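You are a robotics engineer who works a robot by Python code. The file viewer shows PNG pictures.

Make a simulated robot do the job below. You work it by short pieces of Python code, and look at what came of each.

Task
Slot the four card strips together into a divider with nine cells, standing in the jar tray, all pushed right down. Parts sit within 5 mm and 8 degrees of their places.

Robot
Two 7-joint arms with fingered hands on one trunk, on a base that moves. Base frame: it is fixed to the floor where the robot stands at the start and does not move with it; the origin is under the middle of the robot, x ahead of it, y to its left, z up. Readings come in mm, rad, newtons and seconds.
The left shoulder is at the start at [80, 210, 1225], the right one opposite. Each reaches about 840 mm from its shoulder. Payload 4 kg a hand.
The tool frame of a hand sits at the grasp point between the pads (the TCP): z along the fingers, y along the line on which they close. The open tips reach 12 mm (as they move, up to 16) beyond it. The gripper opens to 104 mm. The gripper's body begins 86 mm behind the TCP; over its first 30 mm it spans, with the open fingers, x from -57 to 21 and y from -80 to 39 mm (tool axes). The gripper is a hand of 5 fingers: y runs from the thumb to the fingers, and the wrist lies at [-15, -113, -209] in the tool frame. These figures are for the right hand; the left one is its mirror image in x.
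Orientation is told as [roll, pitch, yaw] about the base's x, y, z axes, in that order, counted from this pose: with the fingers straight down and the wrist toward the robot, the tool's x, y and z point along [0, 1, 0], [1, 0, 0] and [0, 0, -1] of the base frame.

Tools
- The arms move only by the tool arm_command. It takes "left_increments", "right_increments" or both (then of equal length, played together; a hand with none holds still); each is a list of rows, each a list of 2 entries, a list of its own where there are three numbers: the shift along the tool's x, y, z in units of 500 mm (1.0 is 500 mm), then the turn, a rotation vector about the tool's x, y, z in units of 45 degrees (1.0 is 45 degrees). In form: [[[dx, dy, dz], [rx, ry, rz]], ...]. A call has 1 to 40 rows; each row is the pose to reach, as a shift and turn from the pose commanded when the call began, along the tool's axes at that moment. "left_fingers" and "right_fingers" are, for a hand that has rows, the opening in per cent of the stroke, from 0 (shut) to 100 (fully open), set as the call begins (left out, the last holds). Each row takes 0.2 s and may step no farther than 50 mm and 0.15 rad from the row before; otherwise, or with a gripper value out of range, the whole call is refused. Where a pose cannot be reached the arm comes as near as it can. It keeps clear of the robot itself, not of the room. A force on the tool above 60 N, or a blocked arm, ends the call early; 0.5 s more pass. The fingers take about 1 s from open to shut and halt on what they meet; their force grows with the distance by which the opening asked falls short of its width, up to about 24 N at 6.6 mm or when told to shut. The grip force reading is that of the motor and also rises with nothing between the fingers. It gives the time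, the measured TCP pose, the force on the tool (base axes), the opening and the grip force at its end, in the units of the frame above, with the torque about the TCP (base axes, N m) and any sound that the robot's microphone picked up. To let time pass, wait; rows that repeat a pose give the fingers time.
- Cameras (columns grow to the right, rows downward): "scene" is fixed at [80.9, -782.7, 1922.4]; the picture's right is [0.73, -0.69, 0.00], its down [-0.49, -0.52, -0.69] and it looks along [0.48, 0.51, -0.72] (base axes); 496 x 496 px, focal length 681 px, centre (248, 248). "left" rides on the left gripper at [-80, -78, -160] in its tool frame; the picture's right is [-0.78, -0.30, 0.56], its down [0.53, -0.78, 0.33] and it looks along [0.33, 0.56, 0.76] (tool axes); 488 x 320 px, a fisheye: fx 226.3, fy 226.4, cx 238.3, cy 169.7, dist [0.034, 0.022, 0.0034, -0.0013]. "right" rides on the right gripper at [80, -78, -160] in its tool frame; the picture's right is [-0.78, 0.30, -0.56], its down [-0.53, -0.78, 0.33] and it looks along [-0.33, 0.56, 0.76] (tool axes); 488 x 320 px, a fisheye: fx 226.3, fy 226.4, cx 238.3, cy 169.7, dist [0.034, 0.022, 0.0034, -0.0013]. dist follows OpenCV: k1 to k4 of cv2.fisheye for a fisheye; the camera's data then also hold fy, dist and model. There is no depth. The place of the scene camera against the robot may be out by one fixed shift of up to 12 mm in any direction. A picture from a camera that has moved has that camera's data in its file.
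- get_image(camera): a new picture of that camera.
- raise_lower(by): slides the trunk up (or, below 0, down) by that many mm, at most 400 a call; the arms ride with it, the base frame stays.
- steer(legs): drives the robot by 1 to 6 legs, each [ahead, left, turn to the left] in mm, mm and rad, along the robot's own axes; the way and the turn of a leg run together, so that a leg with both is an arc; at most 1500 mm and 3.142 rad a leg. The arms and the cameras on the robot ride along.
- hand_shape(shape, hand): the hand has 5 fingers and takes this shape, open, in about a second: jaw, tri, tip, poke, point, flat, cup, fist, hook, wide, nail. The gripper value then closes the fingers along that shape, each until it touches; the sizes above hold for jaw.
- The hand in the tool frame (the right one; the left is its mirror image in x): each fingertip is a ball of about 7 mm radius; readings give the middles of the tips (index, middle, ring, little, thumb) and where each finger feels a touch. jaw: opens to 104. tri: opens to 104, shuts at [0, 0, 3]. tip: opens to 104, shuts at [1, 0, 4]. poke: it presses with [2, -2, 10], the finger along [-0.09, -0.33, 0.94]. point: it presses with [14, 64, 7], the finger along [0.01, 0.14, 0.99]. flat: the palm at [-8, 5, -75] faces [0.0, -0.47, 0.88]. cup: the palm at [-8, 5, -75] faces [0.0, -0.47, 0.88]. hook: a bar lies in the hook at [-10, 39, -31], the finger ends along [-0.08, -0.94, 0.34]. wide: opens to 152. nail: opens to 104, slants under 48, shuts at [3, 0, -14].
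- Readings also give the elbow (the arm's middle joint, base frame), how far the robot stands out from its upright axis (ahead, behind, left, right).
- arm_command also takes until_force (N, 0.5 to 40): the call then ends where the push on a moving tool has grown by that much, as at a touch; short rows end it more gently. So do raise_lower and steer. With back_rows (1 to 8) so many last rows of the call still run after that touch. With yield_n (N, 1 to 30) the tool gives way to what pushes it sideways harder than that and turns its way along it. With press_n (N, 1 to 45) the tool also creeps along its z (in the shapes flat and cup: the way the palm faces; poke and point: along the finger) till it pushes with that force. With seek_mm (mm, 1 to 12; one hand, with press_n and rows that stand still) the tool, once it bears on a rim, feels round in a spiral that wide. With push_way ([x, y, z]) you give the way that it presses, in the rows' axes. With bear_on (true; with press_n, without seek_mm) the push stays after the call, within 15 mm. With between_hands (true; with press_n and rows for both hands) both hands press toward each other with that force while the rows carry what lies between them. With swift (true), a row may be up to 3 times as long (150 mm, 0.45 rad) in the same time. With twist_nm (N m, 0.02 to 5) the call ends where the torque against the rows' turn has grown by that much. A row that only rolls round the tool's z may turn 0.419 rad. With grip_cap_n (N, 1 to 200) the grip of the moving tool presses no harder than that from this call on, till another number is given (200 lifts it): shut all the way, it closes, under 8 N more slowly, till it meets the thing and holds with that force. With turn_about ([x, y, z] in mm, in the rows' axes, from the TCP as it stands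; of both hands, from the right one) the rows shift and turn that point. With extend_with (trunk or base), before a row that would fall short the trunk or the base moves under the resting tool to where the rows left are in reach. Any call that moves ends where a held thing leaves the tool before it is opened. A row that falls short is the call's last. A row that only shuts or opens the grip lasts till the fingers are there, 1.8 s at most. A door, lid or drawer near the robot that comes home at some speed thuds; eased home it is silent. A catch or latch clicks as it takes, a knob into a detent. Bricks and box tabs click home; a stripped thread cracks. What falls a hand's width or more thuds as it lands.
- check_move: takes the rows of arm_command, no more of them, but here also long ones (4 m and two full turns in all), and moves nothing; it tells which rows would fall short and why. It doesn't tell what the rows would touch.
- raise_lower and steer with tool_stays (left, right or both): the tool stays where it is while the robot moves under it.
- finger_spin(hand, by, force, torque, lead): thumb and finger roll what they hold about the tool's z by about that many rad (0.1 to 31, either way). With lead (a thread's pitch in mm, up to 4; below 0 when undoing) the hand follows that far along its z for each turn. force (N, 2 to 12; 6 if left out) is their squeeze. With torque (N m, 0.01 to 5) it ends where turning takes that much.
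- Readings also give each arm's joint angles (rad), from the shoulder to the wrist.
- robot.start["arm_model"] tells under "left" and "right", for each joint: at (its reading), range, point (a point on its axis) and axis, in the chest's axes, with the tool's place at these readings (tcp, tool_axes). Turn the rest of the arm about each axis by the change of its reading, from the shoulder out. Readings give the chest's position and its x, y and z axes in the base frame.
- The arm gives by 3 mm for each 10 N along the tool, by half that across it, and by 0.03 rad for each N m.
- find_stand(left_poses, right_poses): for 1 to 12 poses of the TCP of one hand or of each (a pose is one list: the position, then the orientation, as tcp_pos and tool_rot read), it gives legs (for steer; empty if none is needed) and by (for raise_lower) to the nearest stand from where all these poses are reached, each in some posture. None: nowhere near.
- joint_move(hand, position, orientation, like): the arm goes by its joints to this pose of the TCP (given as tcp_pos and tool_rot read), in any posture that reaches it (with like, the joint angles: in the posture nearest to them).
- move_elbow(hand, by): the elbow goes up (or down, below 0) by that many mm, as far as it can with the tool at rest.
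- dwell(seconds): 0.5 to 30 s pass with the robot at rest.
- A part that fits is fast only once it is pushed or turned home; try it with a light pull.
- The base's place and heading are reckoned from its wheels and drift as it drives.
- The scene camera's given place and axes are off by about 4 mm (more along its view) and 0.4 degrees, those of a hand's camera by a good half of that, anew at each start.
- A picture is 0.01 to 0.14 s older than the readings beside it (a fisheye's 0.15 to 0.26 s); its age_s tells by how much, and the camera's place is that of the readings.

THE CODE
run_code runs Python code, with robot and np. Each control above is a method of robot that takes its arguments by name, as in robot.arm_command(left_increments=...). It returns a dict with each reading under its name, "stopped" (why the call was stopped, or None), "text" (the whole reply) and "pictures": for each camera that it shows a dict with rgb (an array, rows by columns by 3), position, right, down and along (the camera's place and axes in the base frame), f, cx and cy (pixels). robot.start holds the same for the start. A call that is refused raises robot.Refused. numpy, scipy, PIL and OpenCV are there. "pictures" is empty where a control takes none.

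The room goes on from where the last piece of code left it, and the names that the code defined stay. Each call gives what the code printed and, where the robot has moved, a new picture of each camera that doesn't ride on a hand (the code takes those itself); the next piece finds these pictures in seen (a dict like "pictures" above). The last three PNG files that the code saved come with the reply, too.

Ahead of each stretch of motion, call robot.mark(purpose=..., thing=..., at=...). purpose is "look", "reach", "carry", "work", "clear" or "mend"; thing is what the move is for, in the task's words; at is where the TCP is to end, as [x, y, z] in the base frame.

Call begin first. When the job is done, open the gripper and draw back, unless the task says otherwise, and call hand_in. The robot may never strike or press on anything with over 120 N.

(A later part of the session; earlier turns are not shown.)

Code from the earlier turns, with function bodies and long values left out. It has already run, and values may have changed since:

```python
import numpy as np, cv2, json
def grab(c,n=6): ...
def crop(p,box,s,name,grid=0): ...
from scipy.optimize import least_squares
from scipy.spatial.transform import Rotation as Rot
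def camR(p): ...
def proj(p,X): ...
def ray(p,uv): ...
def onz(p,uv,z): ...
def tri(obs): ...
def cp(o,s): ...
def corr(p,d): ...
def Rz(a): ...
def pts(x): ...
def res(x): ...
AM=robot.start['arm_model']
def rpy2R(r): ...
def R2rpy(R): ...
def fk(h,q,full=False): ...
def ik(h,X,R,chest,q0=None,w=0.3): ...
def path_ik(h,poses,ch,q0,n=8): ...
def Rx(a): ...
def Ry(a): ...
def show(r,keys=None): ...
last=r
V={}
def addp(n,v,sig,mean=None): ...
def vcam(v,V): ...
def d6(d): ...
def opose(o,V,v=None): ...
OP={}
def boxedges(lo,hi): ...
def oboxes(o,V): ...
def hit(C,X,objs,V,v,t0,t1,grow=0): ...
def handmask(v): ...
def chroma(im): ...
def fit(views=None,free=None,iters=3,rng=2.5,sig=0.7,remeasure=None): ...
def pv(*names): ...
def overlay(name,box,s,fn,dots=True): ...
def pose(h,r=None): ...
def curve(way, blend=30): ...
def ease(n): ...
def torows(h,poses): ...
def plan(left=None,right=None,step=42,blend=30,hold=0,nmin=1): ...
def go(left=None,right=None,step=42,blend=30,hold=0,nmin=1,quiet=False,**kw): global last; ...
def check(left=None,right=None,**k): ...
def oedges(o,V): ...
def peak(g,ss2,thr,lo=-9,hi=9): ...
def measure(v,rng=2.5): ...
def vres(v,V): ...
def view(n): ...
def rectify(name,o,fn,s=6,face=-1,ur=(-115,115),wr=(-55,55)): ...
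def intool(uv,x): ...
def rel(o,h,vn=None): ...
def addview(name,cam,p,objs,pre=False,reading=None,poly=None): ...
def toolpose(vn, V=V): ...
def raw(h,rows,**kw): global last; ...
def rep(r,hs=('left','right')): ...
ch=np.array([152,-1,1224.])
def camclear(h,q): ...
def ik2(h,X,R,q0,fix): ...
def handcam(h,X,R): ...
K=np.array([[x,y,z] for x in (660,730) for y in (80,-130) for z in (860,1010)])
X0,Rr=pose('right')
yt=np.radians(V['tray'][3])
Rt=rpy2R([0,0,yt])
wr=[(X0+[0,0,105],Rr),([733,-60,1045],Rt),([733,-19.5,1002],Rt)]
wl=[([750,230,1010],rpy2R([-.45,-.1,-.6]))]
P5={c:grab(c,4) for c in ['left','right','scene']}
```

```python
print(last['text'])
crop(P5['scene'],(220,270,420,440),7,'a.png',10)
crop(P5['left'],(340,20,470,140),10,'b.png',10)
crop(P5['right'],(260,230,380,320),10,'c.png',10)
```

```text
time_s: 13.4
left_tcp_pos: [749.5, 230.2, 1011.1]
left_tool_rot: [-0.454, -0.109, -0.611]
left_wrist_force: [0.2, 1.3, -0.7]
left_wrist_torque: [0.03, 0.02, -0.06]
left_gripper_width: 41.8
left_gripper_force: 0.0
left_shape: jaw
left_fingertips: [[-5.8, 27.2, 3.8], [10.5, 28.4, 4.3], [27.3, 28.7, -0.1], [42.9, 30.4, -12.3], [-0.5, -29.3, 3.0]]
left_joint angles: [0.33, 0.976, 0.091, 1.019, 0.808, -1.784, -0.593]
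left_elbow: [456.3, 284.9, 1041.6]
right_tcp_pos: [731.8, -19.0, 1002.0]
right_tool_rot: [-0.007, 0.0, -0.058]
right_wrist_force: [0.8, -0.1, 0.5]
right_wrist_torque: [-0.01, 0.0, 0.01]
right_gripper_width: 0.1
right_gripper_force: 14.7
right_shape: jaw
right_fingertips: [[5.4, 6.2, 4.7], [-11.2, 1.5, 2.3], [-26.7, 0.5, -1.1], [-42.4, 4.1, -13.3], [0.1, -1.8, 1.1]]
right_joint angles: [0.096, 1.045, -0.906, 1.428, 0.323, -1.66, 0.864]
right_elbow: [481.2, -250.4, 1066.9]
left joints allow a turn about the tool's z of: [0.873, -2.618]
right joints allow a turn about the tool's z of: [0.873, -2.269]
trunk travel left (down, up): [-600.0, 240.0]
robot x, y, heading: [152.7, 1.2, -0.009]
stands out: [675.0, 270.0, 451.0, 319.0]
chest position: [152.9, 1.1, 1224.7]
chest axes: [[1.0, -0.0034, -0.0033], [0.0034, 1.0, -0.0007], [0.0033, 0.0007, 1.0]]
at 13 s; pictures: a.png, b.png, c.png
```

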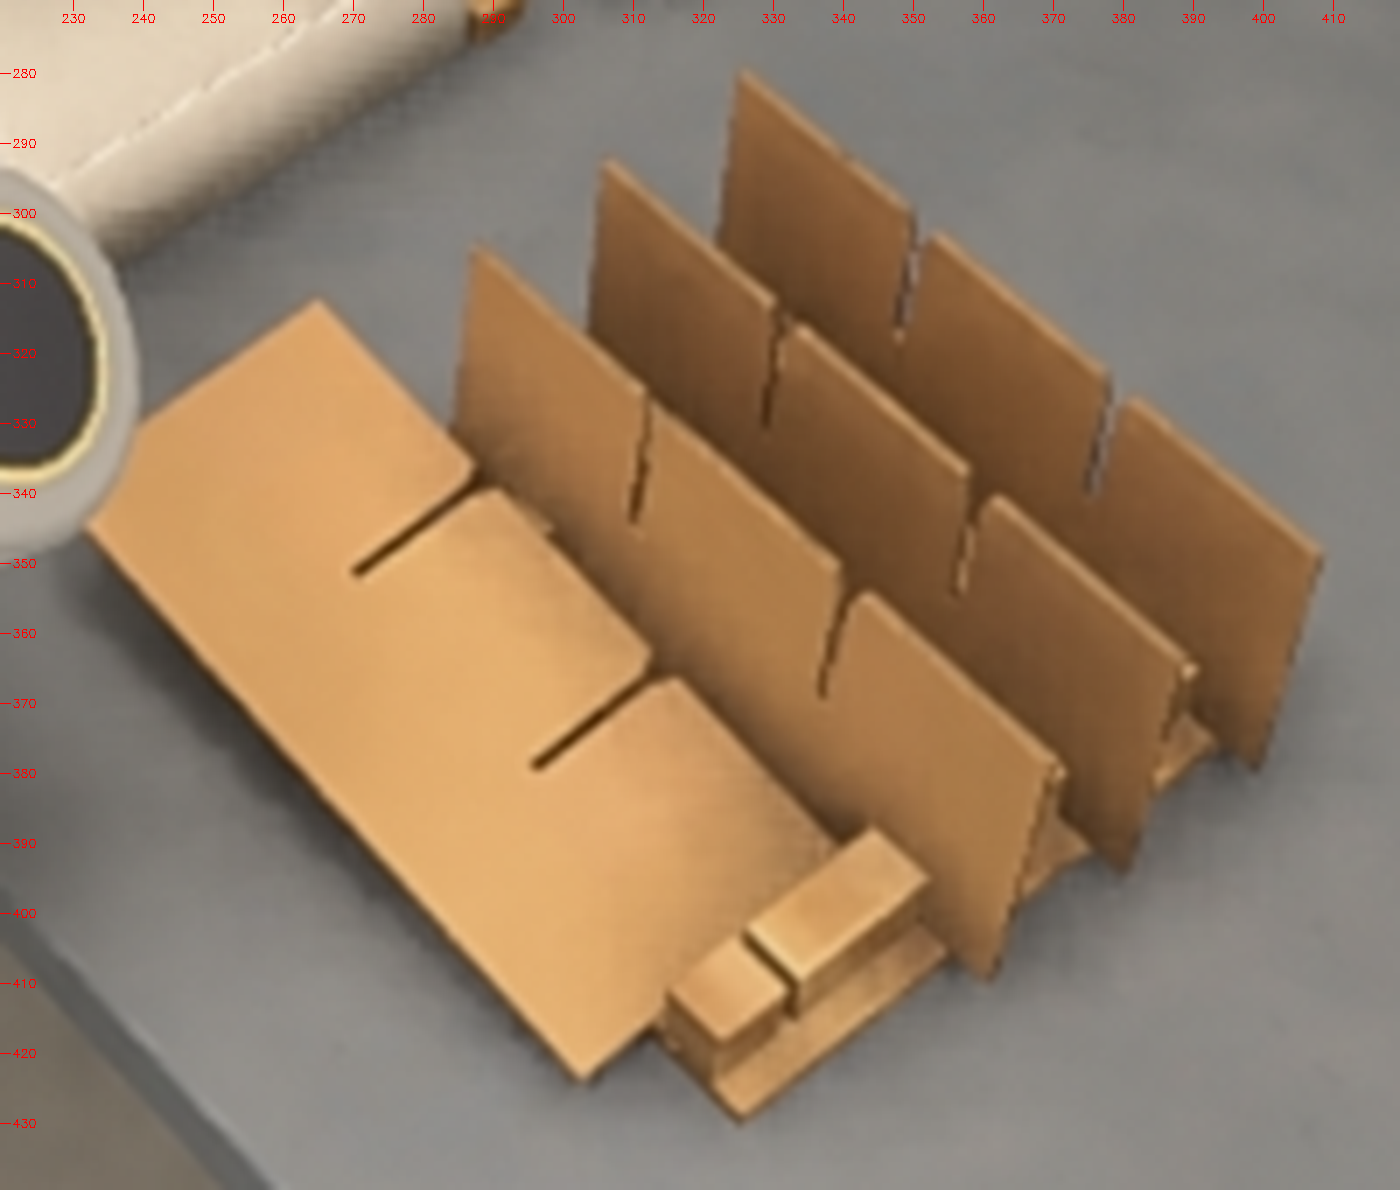

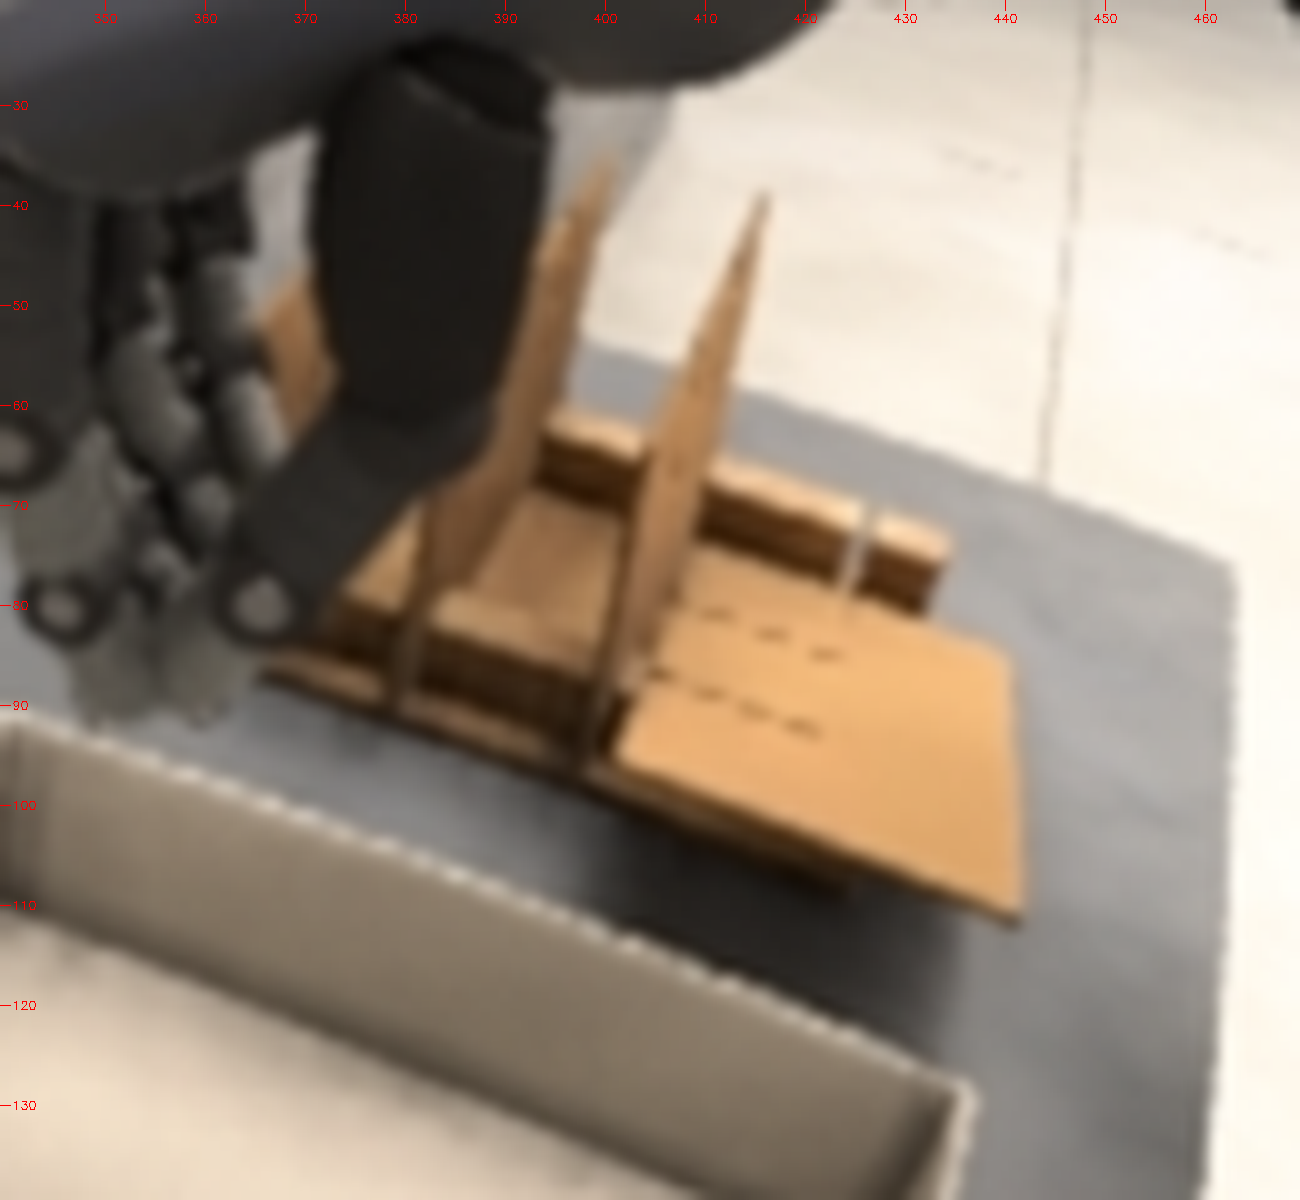

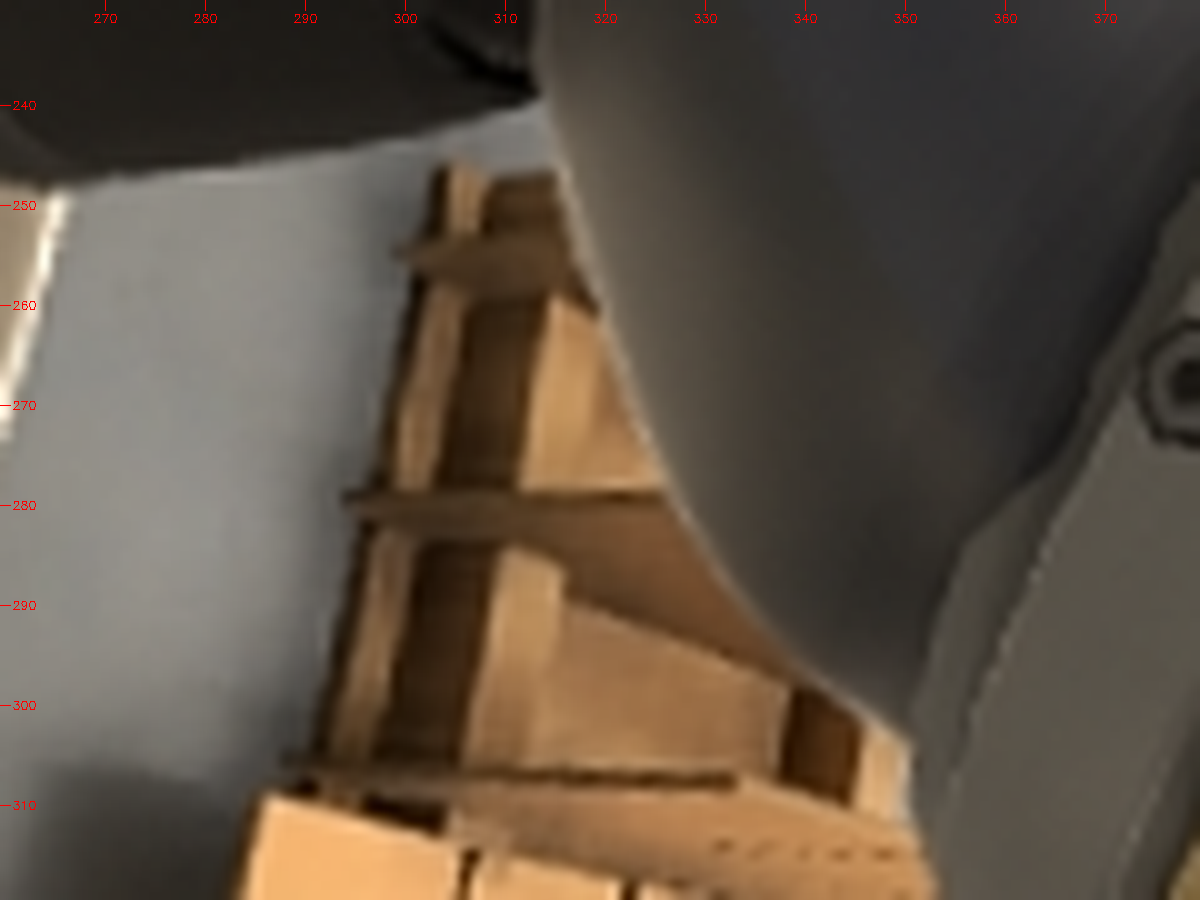

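```python
def addfree(n,t,R,sig=(30,30,30,20,20,20)):
    addp(n,np.zeros(6),np.array(sig,float)); BASE[n]=(np.array(t,float),np.array(R,float))
    OP[n]=lambda V,v,n=n:(BASE[n][0]+BASE[n][1]@V[n][:3],BASE[n][1]@d6(V[n])[1])
BASE={}
addfree('f0',[612,-312,880],Rz(-.1)@Rx(.1)@Ry(np.pi/2))
def corner(sx,sy,sz): return lambda V: np.array([sx*V['sdim'][1]/2,sy*V['sdim'][0]/2,sz*V['sdim'][2]/2])
sa=cp((220,270),7); la=cp((340,20),10); ra=cp((260,230),10)
vs=addview('s5','scene',P5['scene'],['f0','r2','r3']); vl=addview('l5','left',P5['left'],['tray','f0'],reading=last); vr=addview('r5','right',P5['right'],['tray','f0'],reading=last)
vl['extra']=[[(330,0),(460,0),(400,70),(365,95),(335,90)]]
for v in (vs,vl,vr): v['skip']=['f0']
vs['pts']=[('f0',corner(-1,1,1),sa(319,297)),('f0',corner(-1,1,-1),sa(85,525)),('f0',corner(-1,-1,-1),sa(583,1080)),('f0',[-1.5,34.7,0],sa(354,575)),('f0',[-1.5,-34.7,0],sa(533,769))]
vl['pts']=[('f0',corner(-1,1,1),la(613,755)),('f0',corner(-1,1,-1),la(1024,912)),('f0',corner(-1,-1,-1),la(1012,656))]
vr['pts']=[('f0',corner(-1,1,1),ra(265,792))]
fit(['s5','l5','r5'],['f0','v_l5','v_r5'],rng=4,iters=2)
fit(iters=2,rng=2)
pv('c_right','c_left','tray','traydim','sdim','rack','f0','v_l5','v_r5')
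t,R=opose('f0',V); print(t,R)
for sy in (1,0,-1):
    for sz in (-1,1): print(sy,sz,t+R@corner(0,sy,sz)(V))
overlay('r5',(40,120,330,320),5,'a.png'); overlay('l5',(260,20,470,245),6,'b.png'); overlay('s5',(220,270,420,440),6,'c.png')
```

```text
s5 113 rms 1.37 | l5 119 rms 0.17 | r5 79 rms 0.11 | 
s0 297 rms 0.15 | l0 239 rms 0.2 | r0 189 rms 0.13 | l1 150 rms 0.14 | r1 167 rms 0.13 | r2 104 rms 0.11 | l2 41 rms 0.13 | r3 103 rms 0.13 | r4 101 rms 0.17 | s5 113 rms 1.35 | l5 121 rms 0.16 | r5 81 rms 0.11 | 
c_right [-2.06 -0.68 -0.6  -0.   -0.03  0.09] +- [1.35 1.39 1.53 0.12 0.12 0.11]
c_left [-0.63  0.03  1.26 -0.11 -0.03  0.01] +- [1.34 1.32 1.64 0.13 0.13 0.13]
tray [694.94 -26.15 904.99  -3.39] +- [1.25 1.16 1.74 0.14]
traydim [215.39   3.    50.  ] +- [0.65 0.5  4.  ]
sdim [206.82   3.18  95.64] +- [0.72 0.29 0.99]
rack [ 621.18 -352.02  904.91   -3.34] +- [1.5  1.67 1.82 0.21]
f0 [ 2.74  5.55  5.26 -4.19  0.61  5.26] +- [1.96 1.56 1.48 0.35 0.67 0.43]
v_l5 [ 0.03 -0.79  0.32  0.03 -0.03 -0.06] +- [0.98 0.99 0.86 0.12 0.12 0.11]
v_r5 [-0.53  0.3   0.3   0.01 -0.05 -0.01] +- [0.87 0.89 0.91 0.12 0.13 0.12]
[ 617.81 -306.76  877.83] [[ 0.01  0.03  1.  ]
 [ 0.19  0.98 -0.03]
 [-0.98  0.19  0.  ]]
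1 -1 [ 572.66 -204.03  897.54]
1 1 [ 668.27 -206.53  897.54]
0 -1 [ 570.01 -305.51  877.83]
0 1 [ 665.62 -308.01  877.83]
-1 -1 [ 567.36 -406.99  858.12]
-1 1 [ 662.96 -409.5   858.12]
at 13 s; pictures: a.png, b.png, c.png
```

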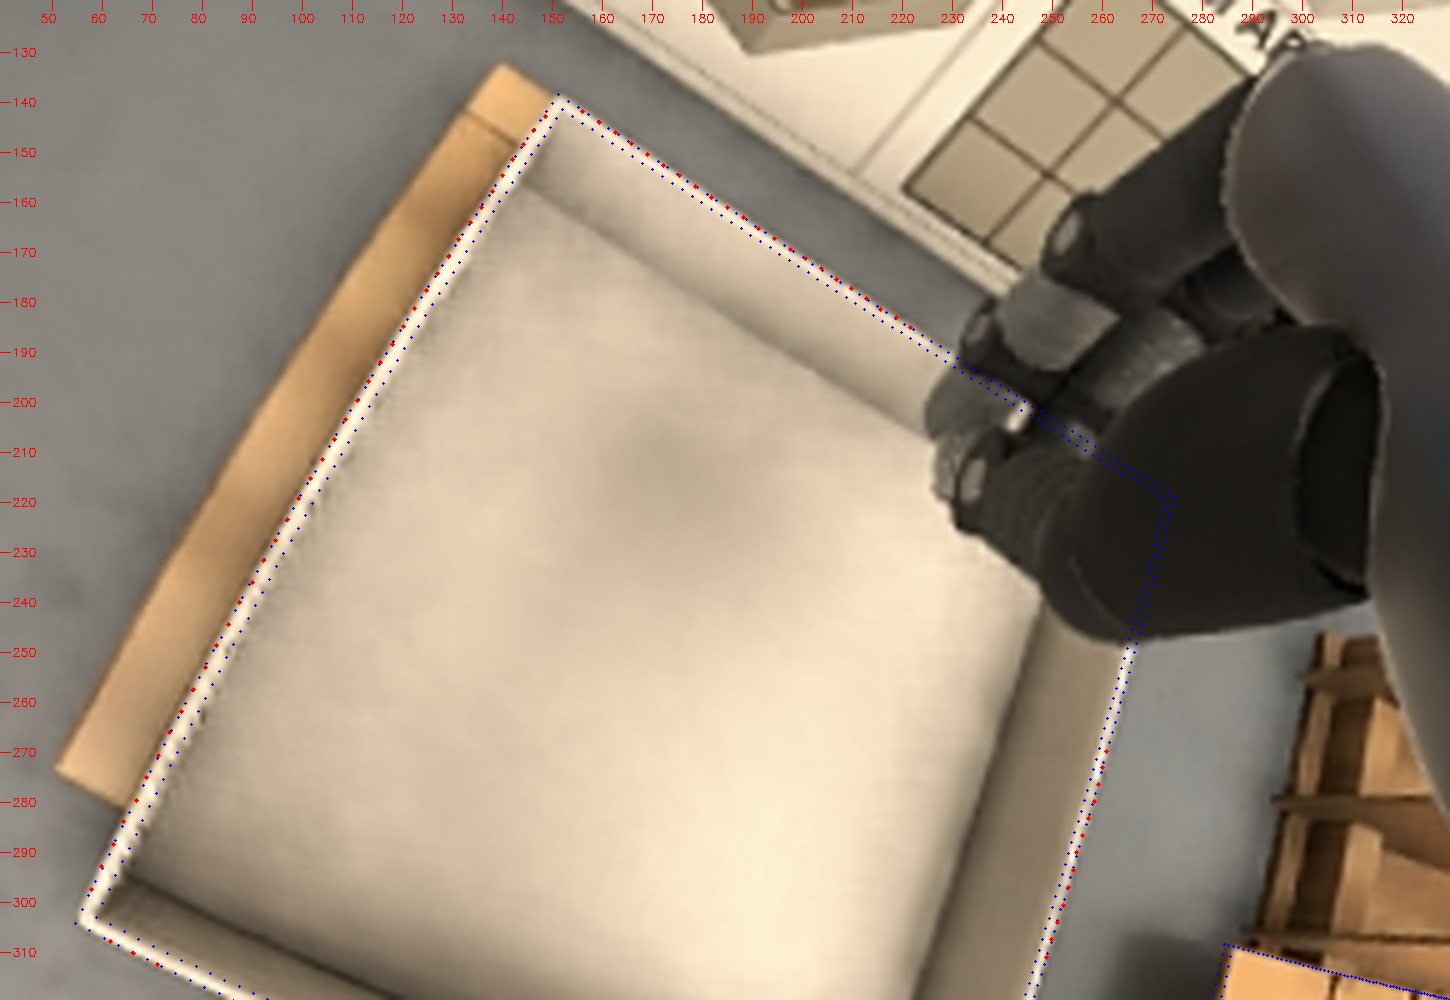

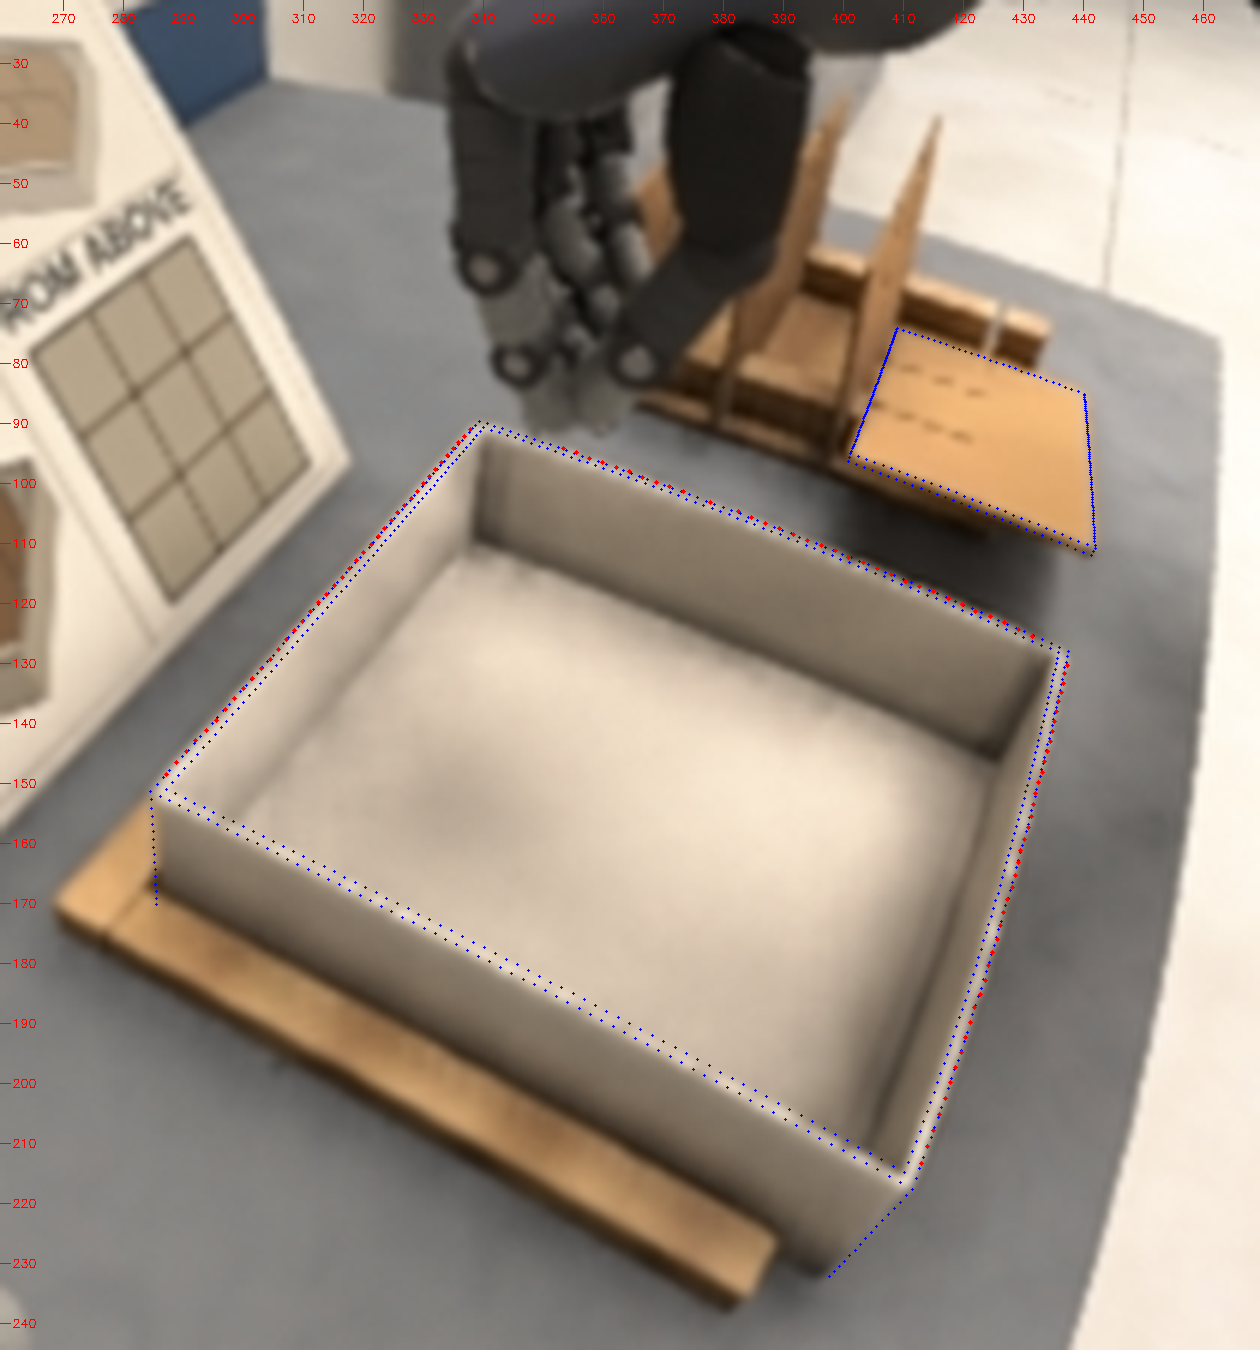

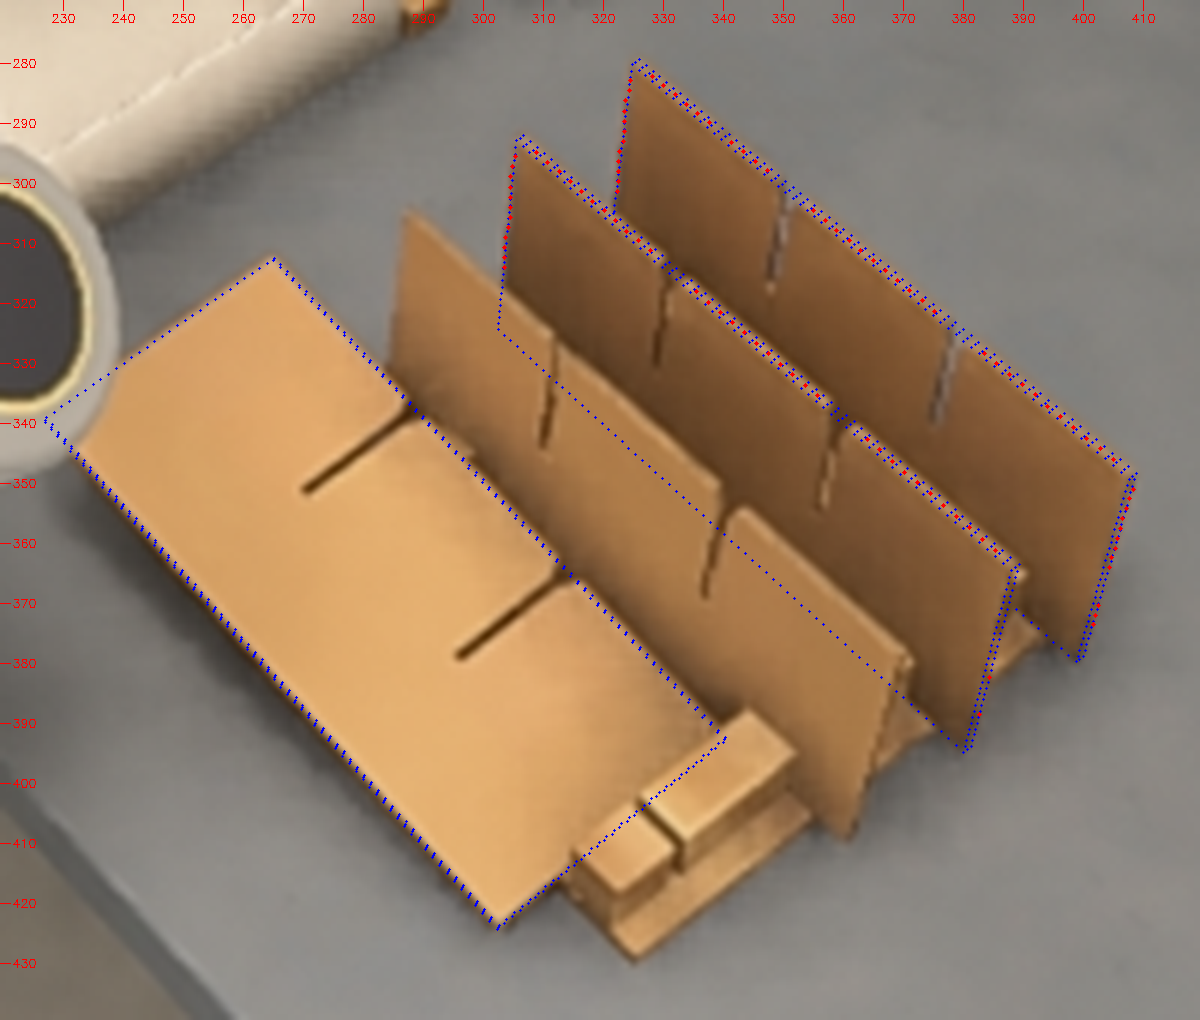

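```python
vs['pts']=[p for i,p in enumerate(vs['pts']) if i!=1]
robot.mark(purpose='mend',thing='grip for the card strips',at=[732,-19,1002])
last=robot.hand_shape(shape='tri',hand='right'); rep(last,['right'])
pl=grab('left',3); pr=grab('right',3)
crop(pl,(290,0,460,130),8,'a.png',10); crop(pr,(170,100,370,310),6,'b.png',10)
```

```text
stopped: None
time_s: 14.3
right_tcp_pos: [731.8, -19.0, 1002.0]
right_tool_rot: [-0.007, 0.001, -0.058]
right_wrist_force: [-0.2, 0.3, 0.1]
right_wrist_torque: [-0.01, -0.01, -0.01]
right_gripper_width: 97.6
right_gripper_force: 0.1
right_fingertips: [[8.5, 51.2, 5.7], [-8.6, 55.3, 5.5], [-24.0, -6.7, -53.1], [-34.9, -10.2, -58.8], [-0.1, -52.7, 3.9]]
right_joint angles: [0.096, 1.045, -0.906, 1.428, 0.323, -1.66, 0.864]
right_elbow: [481.2, -250.4, 1066.9]
chest position: [152.9, 1.1, 1224.7]
at 17 s; pictures: scene, a.png, b.png
```

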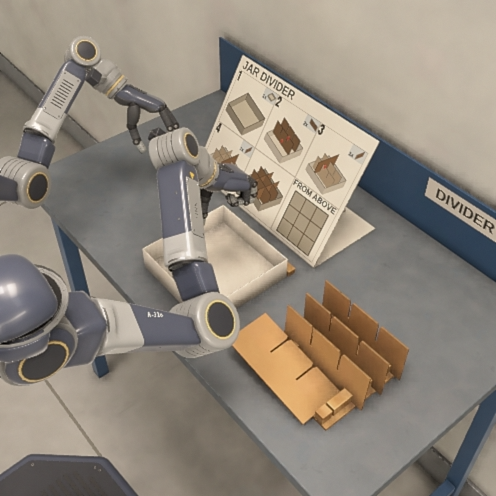

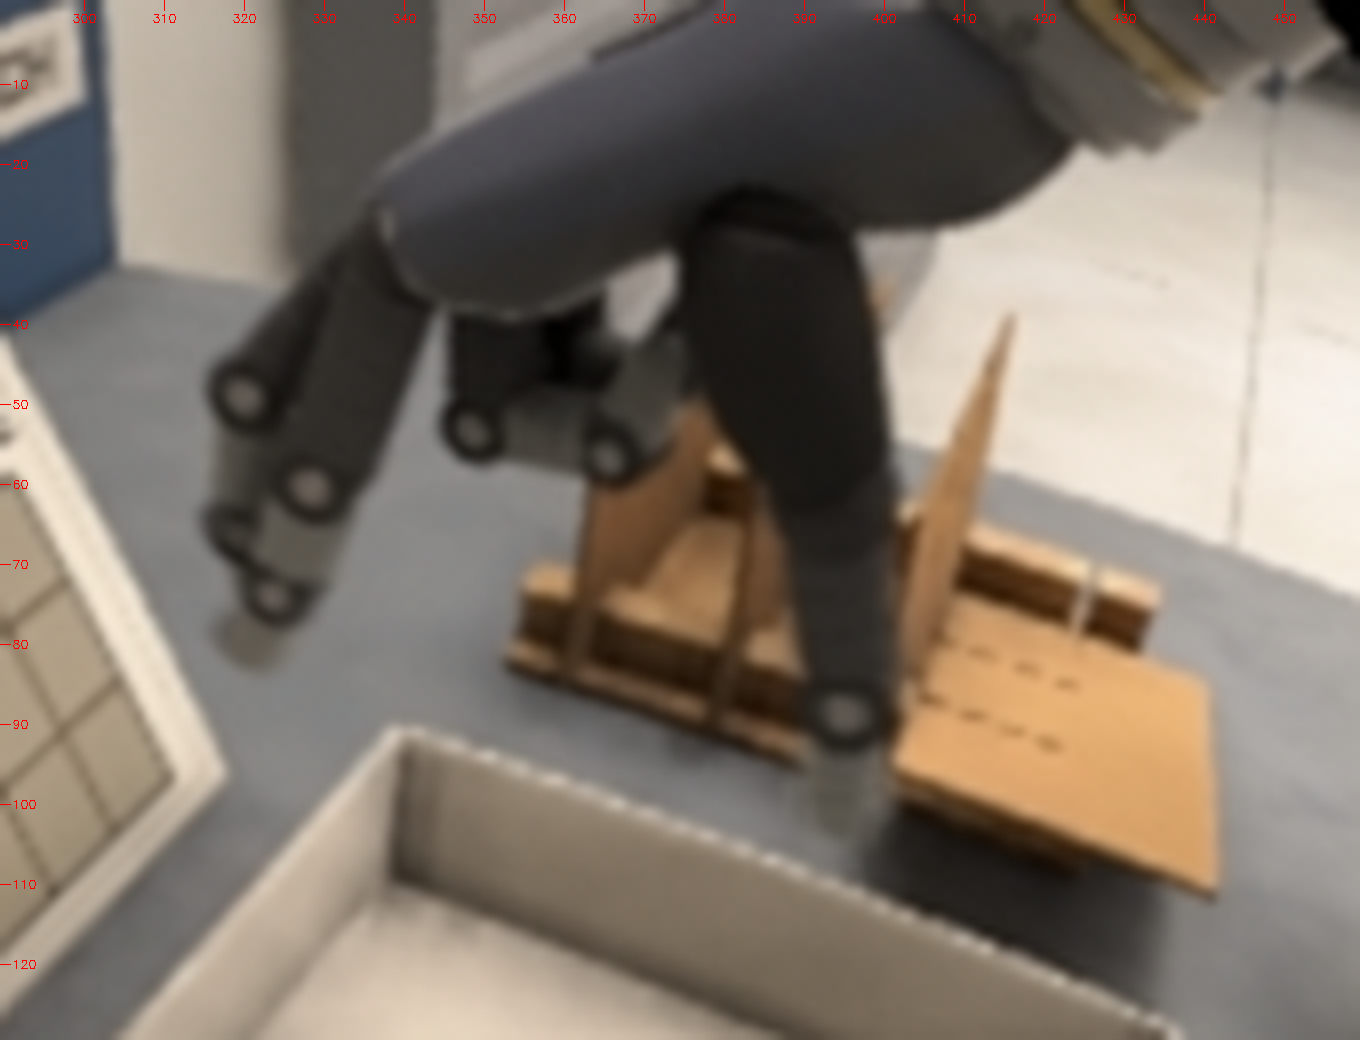

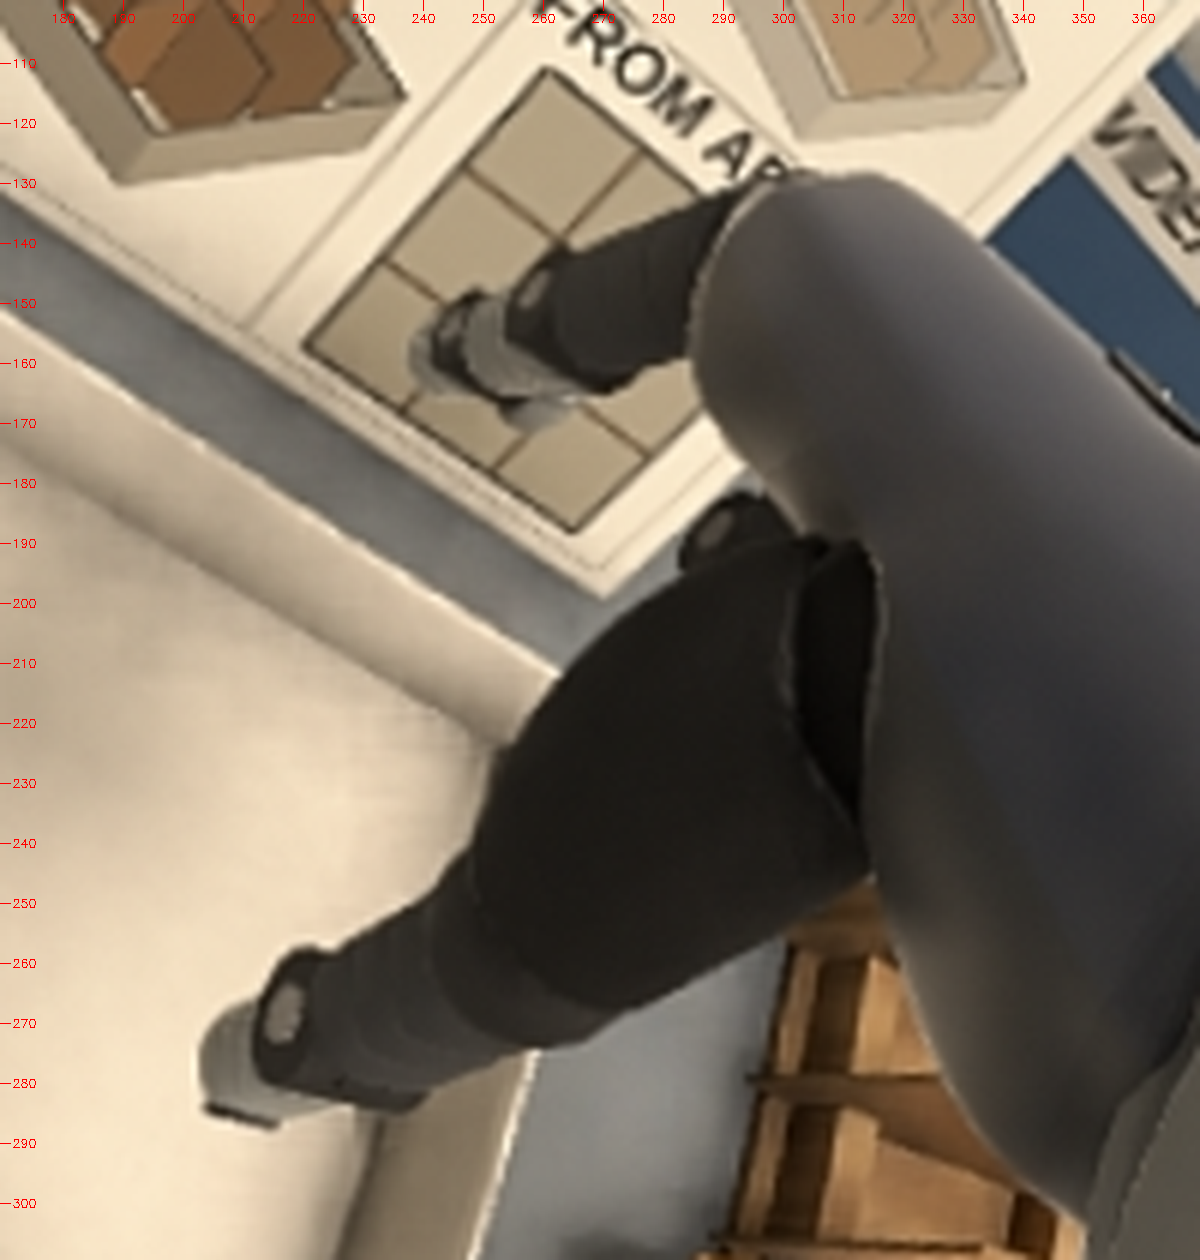

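```python
fit(['s5','l5','r5'],['f0'],iters=1)
EST={}
def pose(h,r=None):
    if r is None and h in EST and EST[h][0] is last: return EST[h][1].copy(),EST[h][2].copy()
    r=r or last; return np.array(r[h+'_tcp_pos'],float),rpy2R(r[h+'_tool_rot'])
def useview(vn):
    X,R=toolpose(vn); EST[view(vn)['cam']]=(last,X,R); return X,R
useview('r5')
yr=np.radians(V['rack'][3]); Rk=rpy2R([0,0,yr])
robot.mark(purpose='reach',thing='card strip in the rack',at=[673.5,-355,972])
go(right=[([674,-340,1000],Rk),([673.5,-355,972],Rk)],right_fingers=17,step=45,hold=1,blend=25)
t,R=opose('r1',V); addfree('g1',t,R,sig=(3,3,.5,.3,4,1.5))
v=addview('r6','right',grab('right',4),['tray','g1','r2','r3'],reading=last)
V['g1'][0]=1;V['g1'][4]=1.5
fit(['r6'],['v_r6','g1'],rng=3.5,iters=3); pv('g1','v_r6')
overlay('r6',(100,60,330,290),6,'a.png')
def relpose(o,vn):
    X0,Rr=toolpose(vn); t,R=opose(o,V,view(vn)); M=Rr.T@R; up=M[:,2]*np.sign(-M[2,2]); top=(t-X0)@Rr+up*V['sdim'][2]/2
    print(o,'tool at',X0,'centre in tool',(t-X0)@Rr,'top edge mid',top,'up',np.round(up,3),'len',np.round(M[:,1],3))
relpose('g1','r6')
```

```text
s5 112 rms 0.17 | l5 121 rms 0.15 | r5 81 rms 0.11 | 
stopped: None
time_s: 20.4
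right_tcp_pos: [673.7, -356.1, 971.3]
right_tool_rot: [0.003, 0.003, -0.058]
right_wrist_force: [0.2, 0.0, 0.4]
right_wrist_torque: [-0.01, 0.0, 0.04]
right_gripper_width: 19.6
right_gripper_force: 0.1
right_fingertips: [[8.4, 16.4, 3.9], [-8.8, 16.0, 3.5], [-24.5, -6.1, -54.3], [-35.4, -8.4, -60.6], [-0.6, -16.3, 2.8]]
right_joint angles: [1.016, 0.766, -0.813, 1.7, 0.599, -1.529, 0.084]
right_elbow: [319.0, -389.3, 997.9]
right joints allow a turn about the tool's z of: [1.222, -2.793]
chest position: [151.8, 0.5, 1225.6]
r6 110 rms 0.11 | 
g1 [ 1.02  0.28  0.01  0.04  3.1  -0.16] +- [1.58 0.43 0.5  0.28 1.79 0.68]
v_r6 [-0.3   0.63 -0.16 -0.01 -0.01  0.05] +- [0.56 0.55 0.83 0.13 0.12 0.05]
g1 tool at [ 672.99 -356.07  971.  ] centre in tool [ 1.07 -0.72 66.08] top edge mid [ 1.2   1.7  18.32] up [ 0.    0.05 -1.  ] len [1. 0. 0.]
at 20 s; pictures: scene, a.png
```

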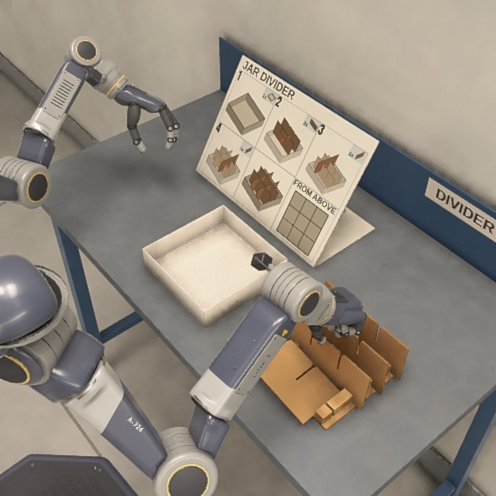

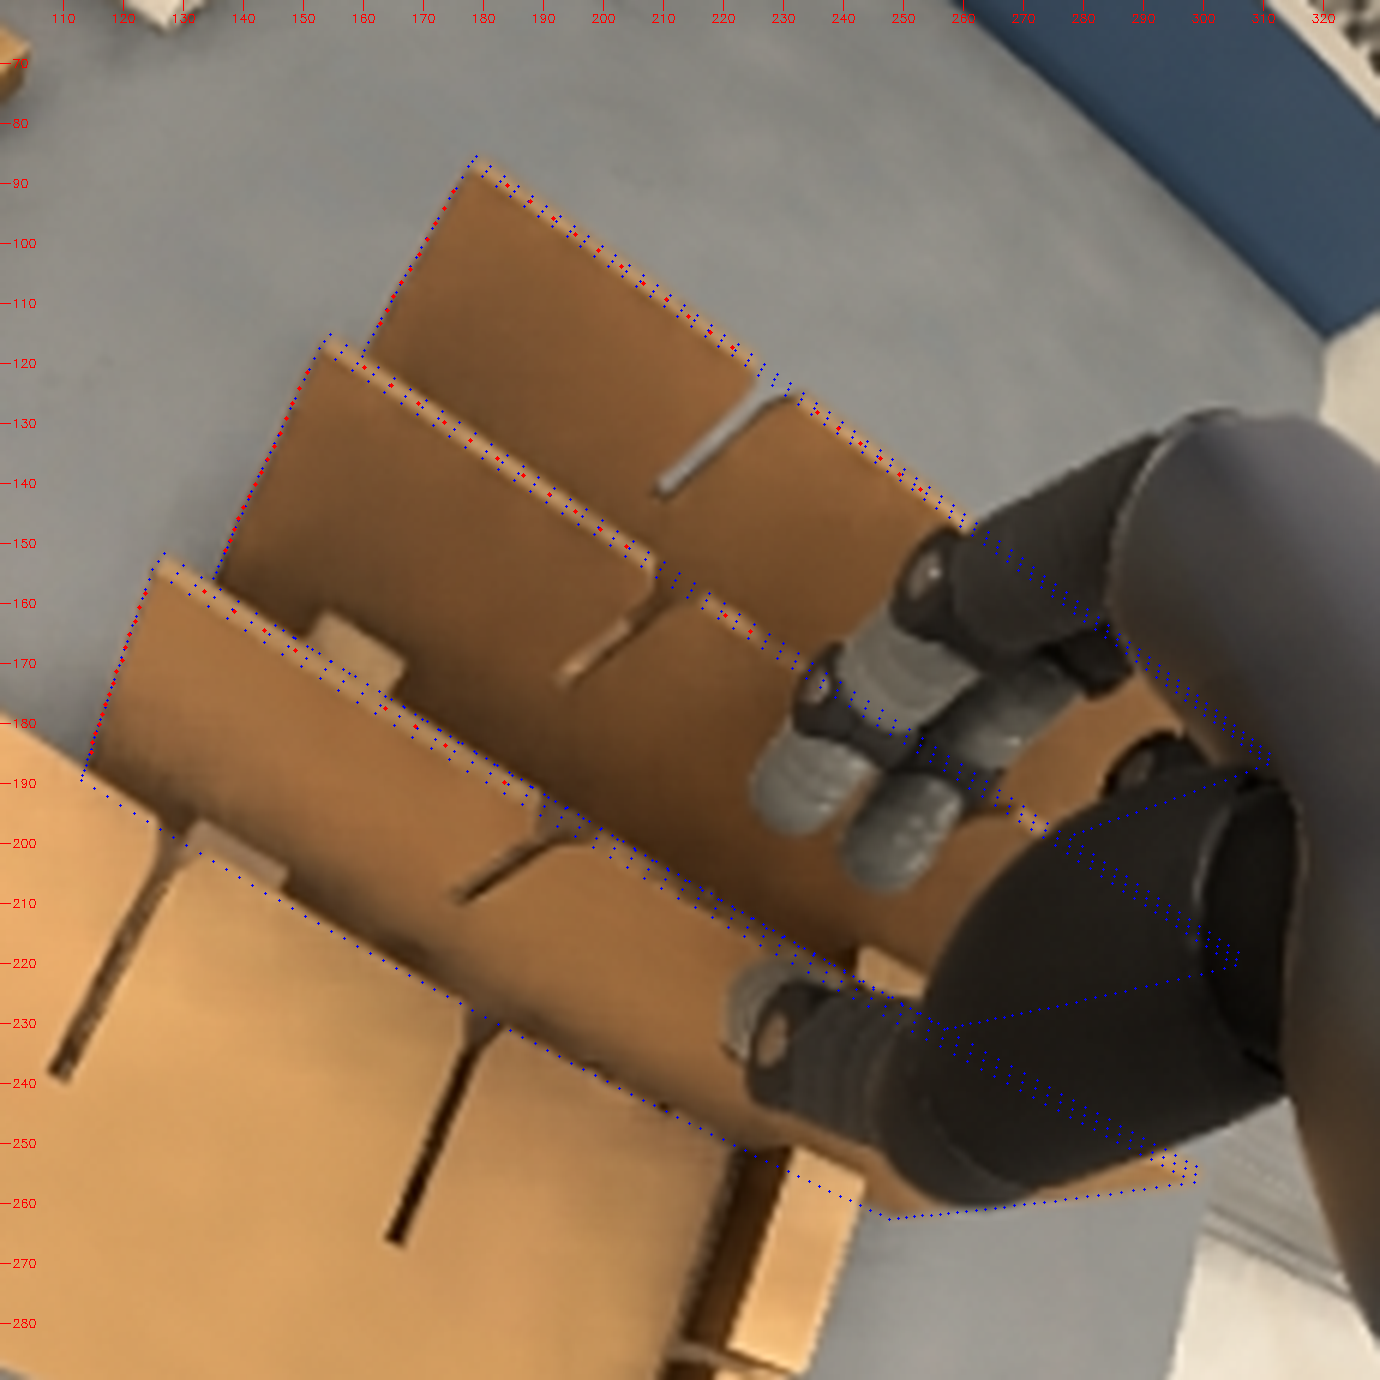

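```python
robot.mark(purpose='reach',thing='card strip in the rack',at=[672,-355,935])
raw('right',[[1,-1,6],[1,-1,18],[1,-1,30],[1,-1,36]])
raw('right',[[0,0,0]]*3,right_fingers=0,grip_cap_n=5)
v=addview('r7','right',grab('right',4),['g1','r2','r3'],reading=last)
fit(['r7'],['v_r7','g1'],rng=4,iters=3); pv('g1','v_r7'); relpose('g1','r7')
overlay('r7',(100,60,330,290),6,'a.png')
```

```text
stopped: None
time_s: 21.7
right_tcp_pos: [673.5, -354.2, 934.5]
right_tool_rot: [0.003, 0.003, -0.058]
right_wrist_force: [-0.4, -0.4, 0.0]
right_wrist_torque: [0.02, 0.03, -0.01]
right_gripper_width: 19.6
right_gripper_force: 0.0
right_fingertips: [[8.4, 16.4, 3.9], [-8.8, 16.0, 3.5], [-24.5, -6.1, -54.3], [-35.4, -8.4, -60.6], [-0.6, -16.3, 2.8]]
right_joint angles: [1.04, 0.674, -0.846, 1.679, 0.543, -1.445, 0.04]
right_elbow: [303.8, -370.1, 980.2]
chest position: [151.8, 0.5, 1225.6]
stopped: None
time_s: 23.5
right_tcp_pos: [674.3, -353.3, 936.4]
right_tool_rot: [0.003, 0.003, -0.058]
right_wrist_force: [0.3, 0.0, 1.4]
right_mean force: [0.09, 0.32, 0.55]
right_wrist_torque: [0.02, 0.01, 0.02]
right_gripper_width: 0.0
right_gripper_force: 4.6
right_fingertips: [[9.2, 4.3, 5.5], [-8.7, 4.4, 3.7], [-25.1, -8.5, -61.6], [-36.0, -7.8, -66.5], [-0.2, -9.4, 2.7]]
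right_touch: [[9.5, -0.3, 4.5], [-8.8, -1.6, 3.7], -, -, [0.5, -4.3, 2.7]]
right_joint angles: [1.037, 0.674, -0.846, 1.679, 0.543, -1.445, 0.042]
right_elbow: [304.7, -374.3, 983.9]
chest position: [151.7, 0.6, 1225.6]
r7 78 rms 0.18 | 
g1 [ 0.91  0.17  0.01 -0.01  0.89 -0.11] +- [1.49 0.4  0.5  0.28 1.62 0.59]
v_r7 [-1.29  0.1  -0.29 -0.   -0.08 -0.03] +- [0.58 0.55 0.87 0.13 0.13 0.12]
g1 tool at [ 673.68 -352.03  935.74] centre in tool [-3.   -1.35 30.8 ] top edge mid [ -2.81  -0.83 -17.01] up [ 0.    0.01 -1.  ] len [1. 0. 0.]
at 24 s; pictures: scene, a.png
```

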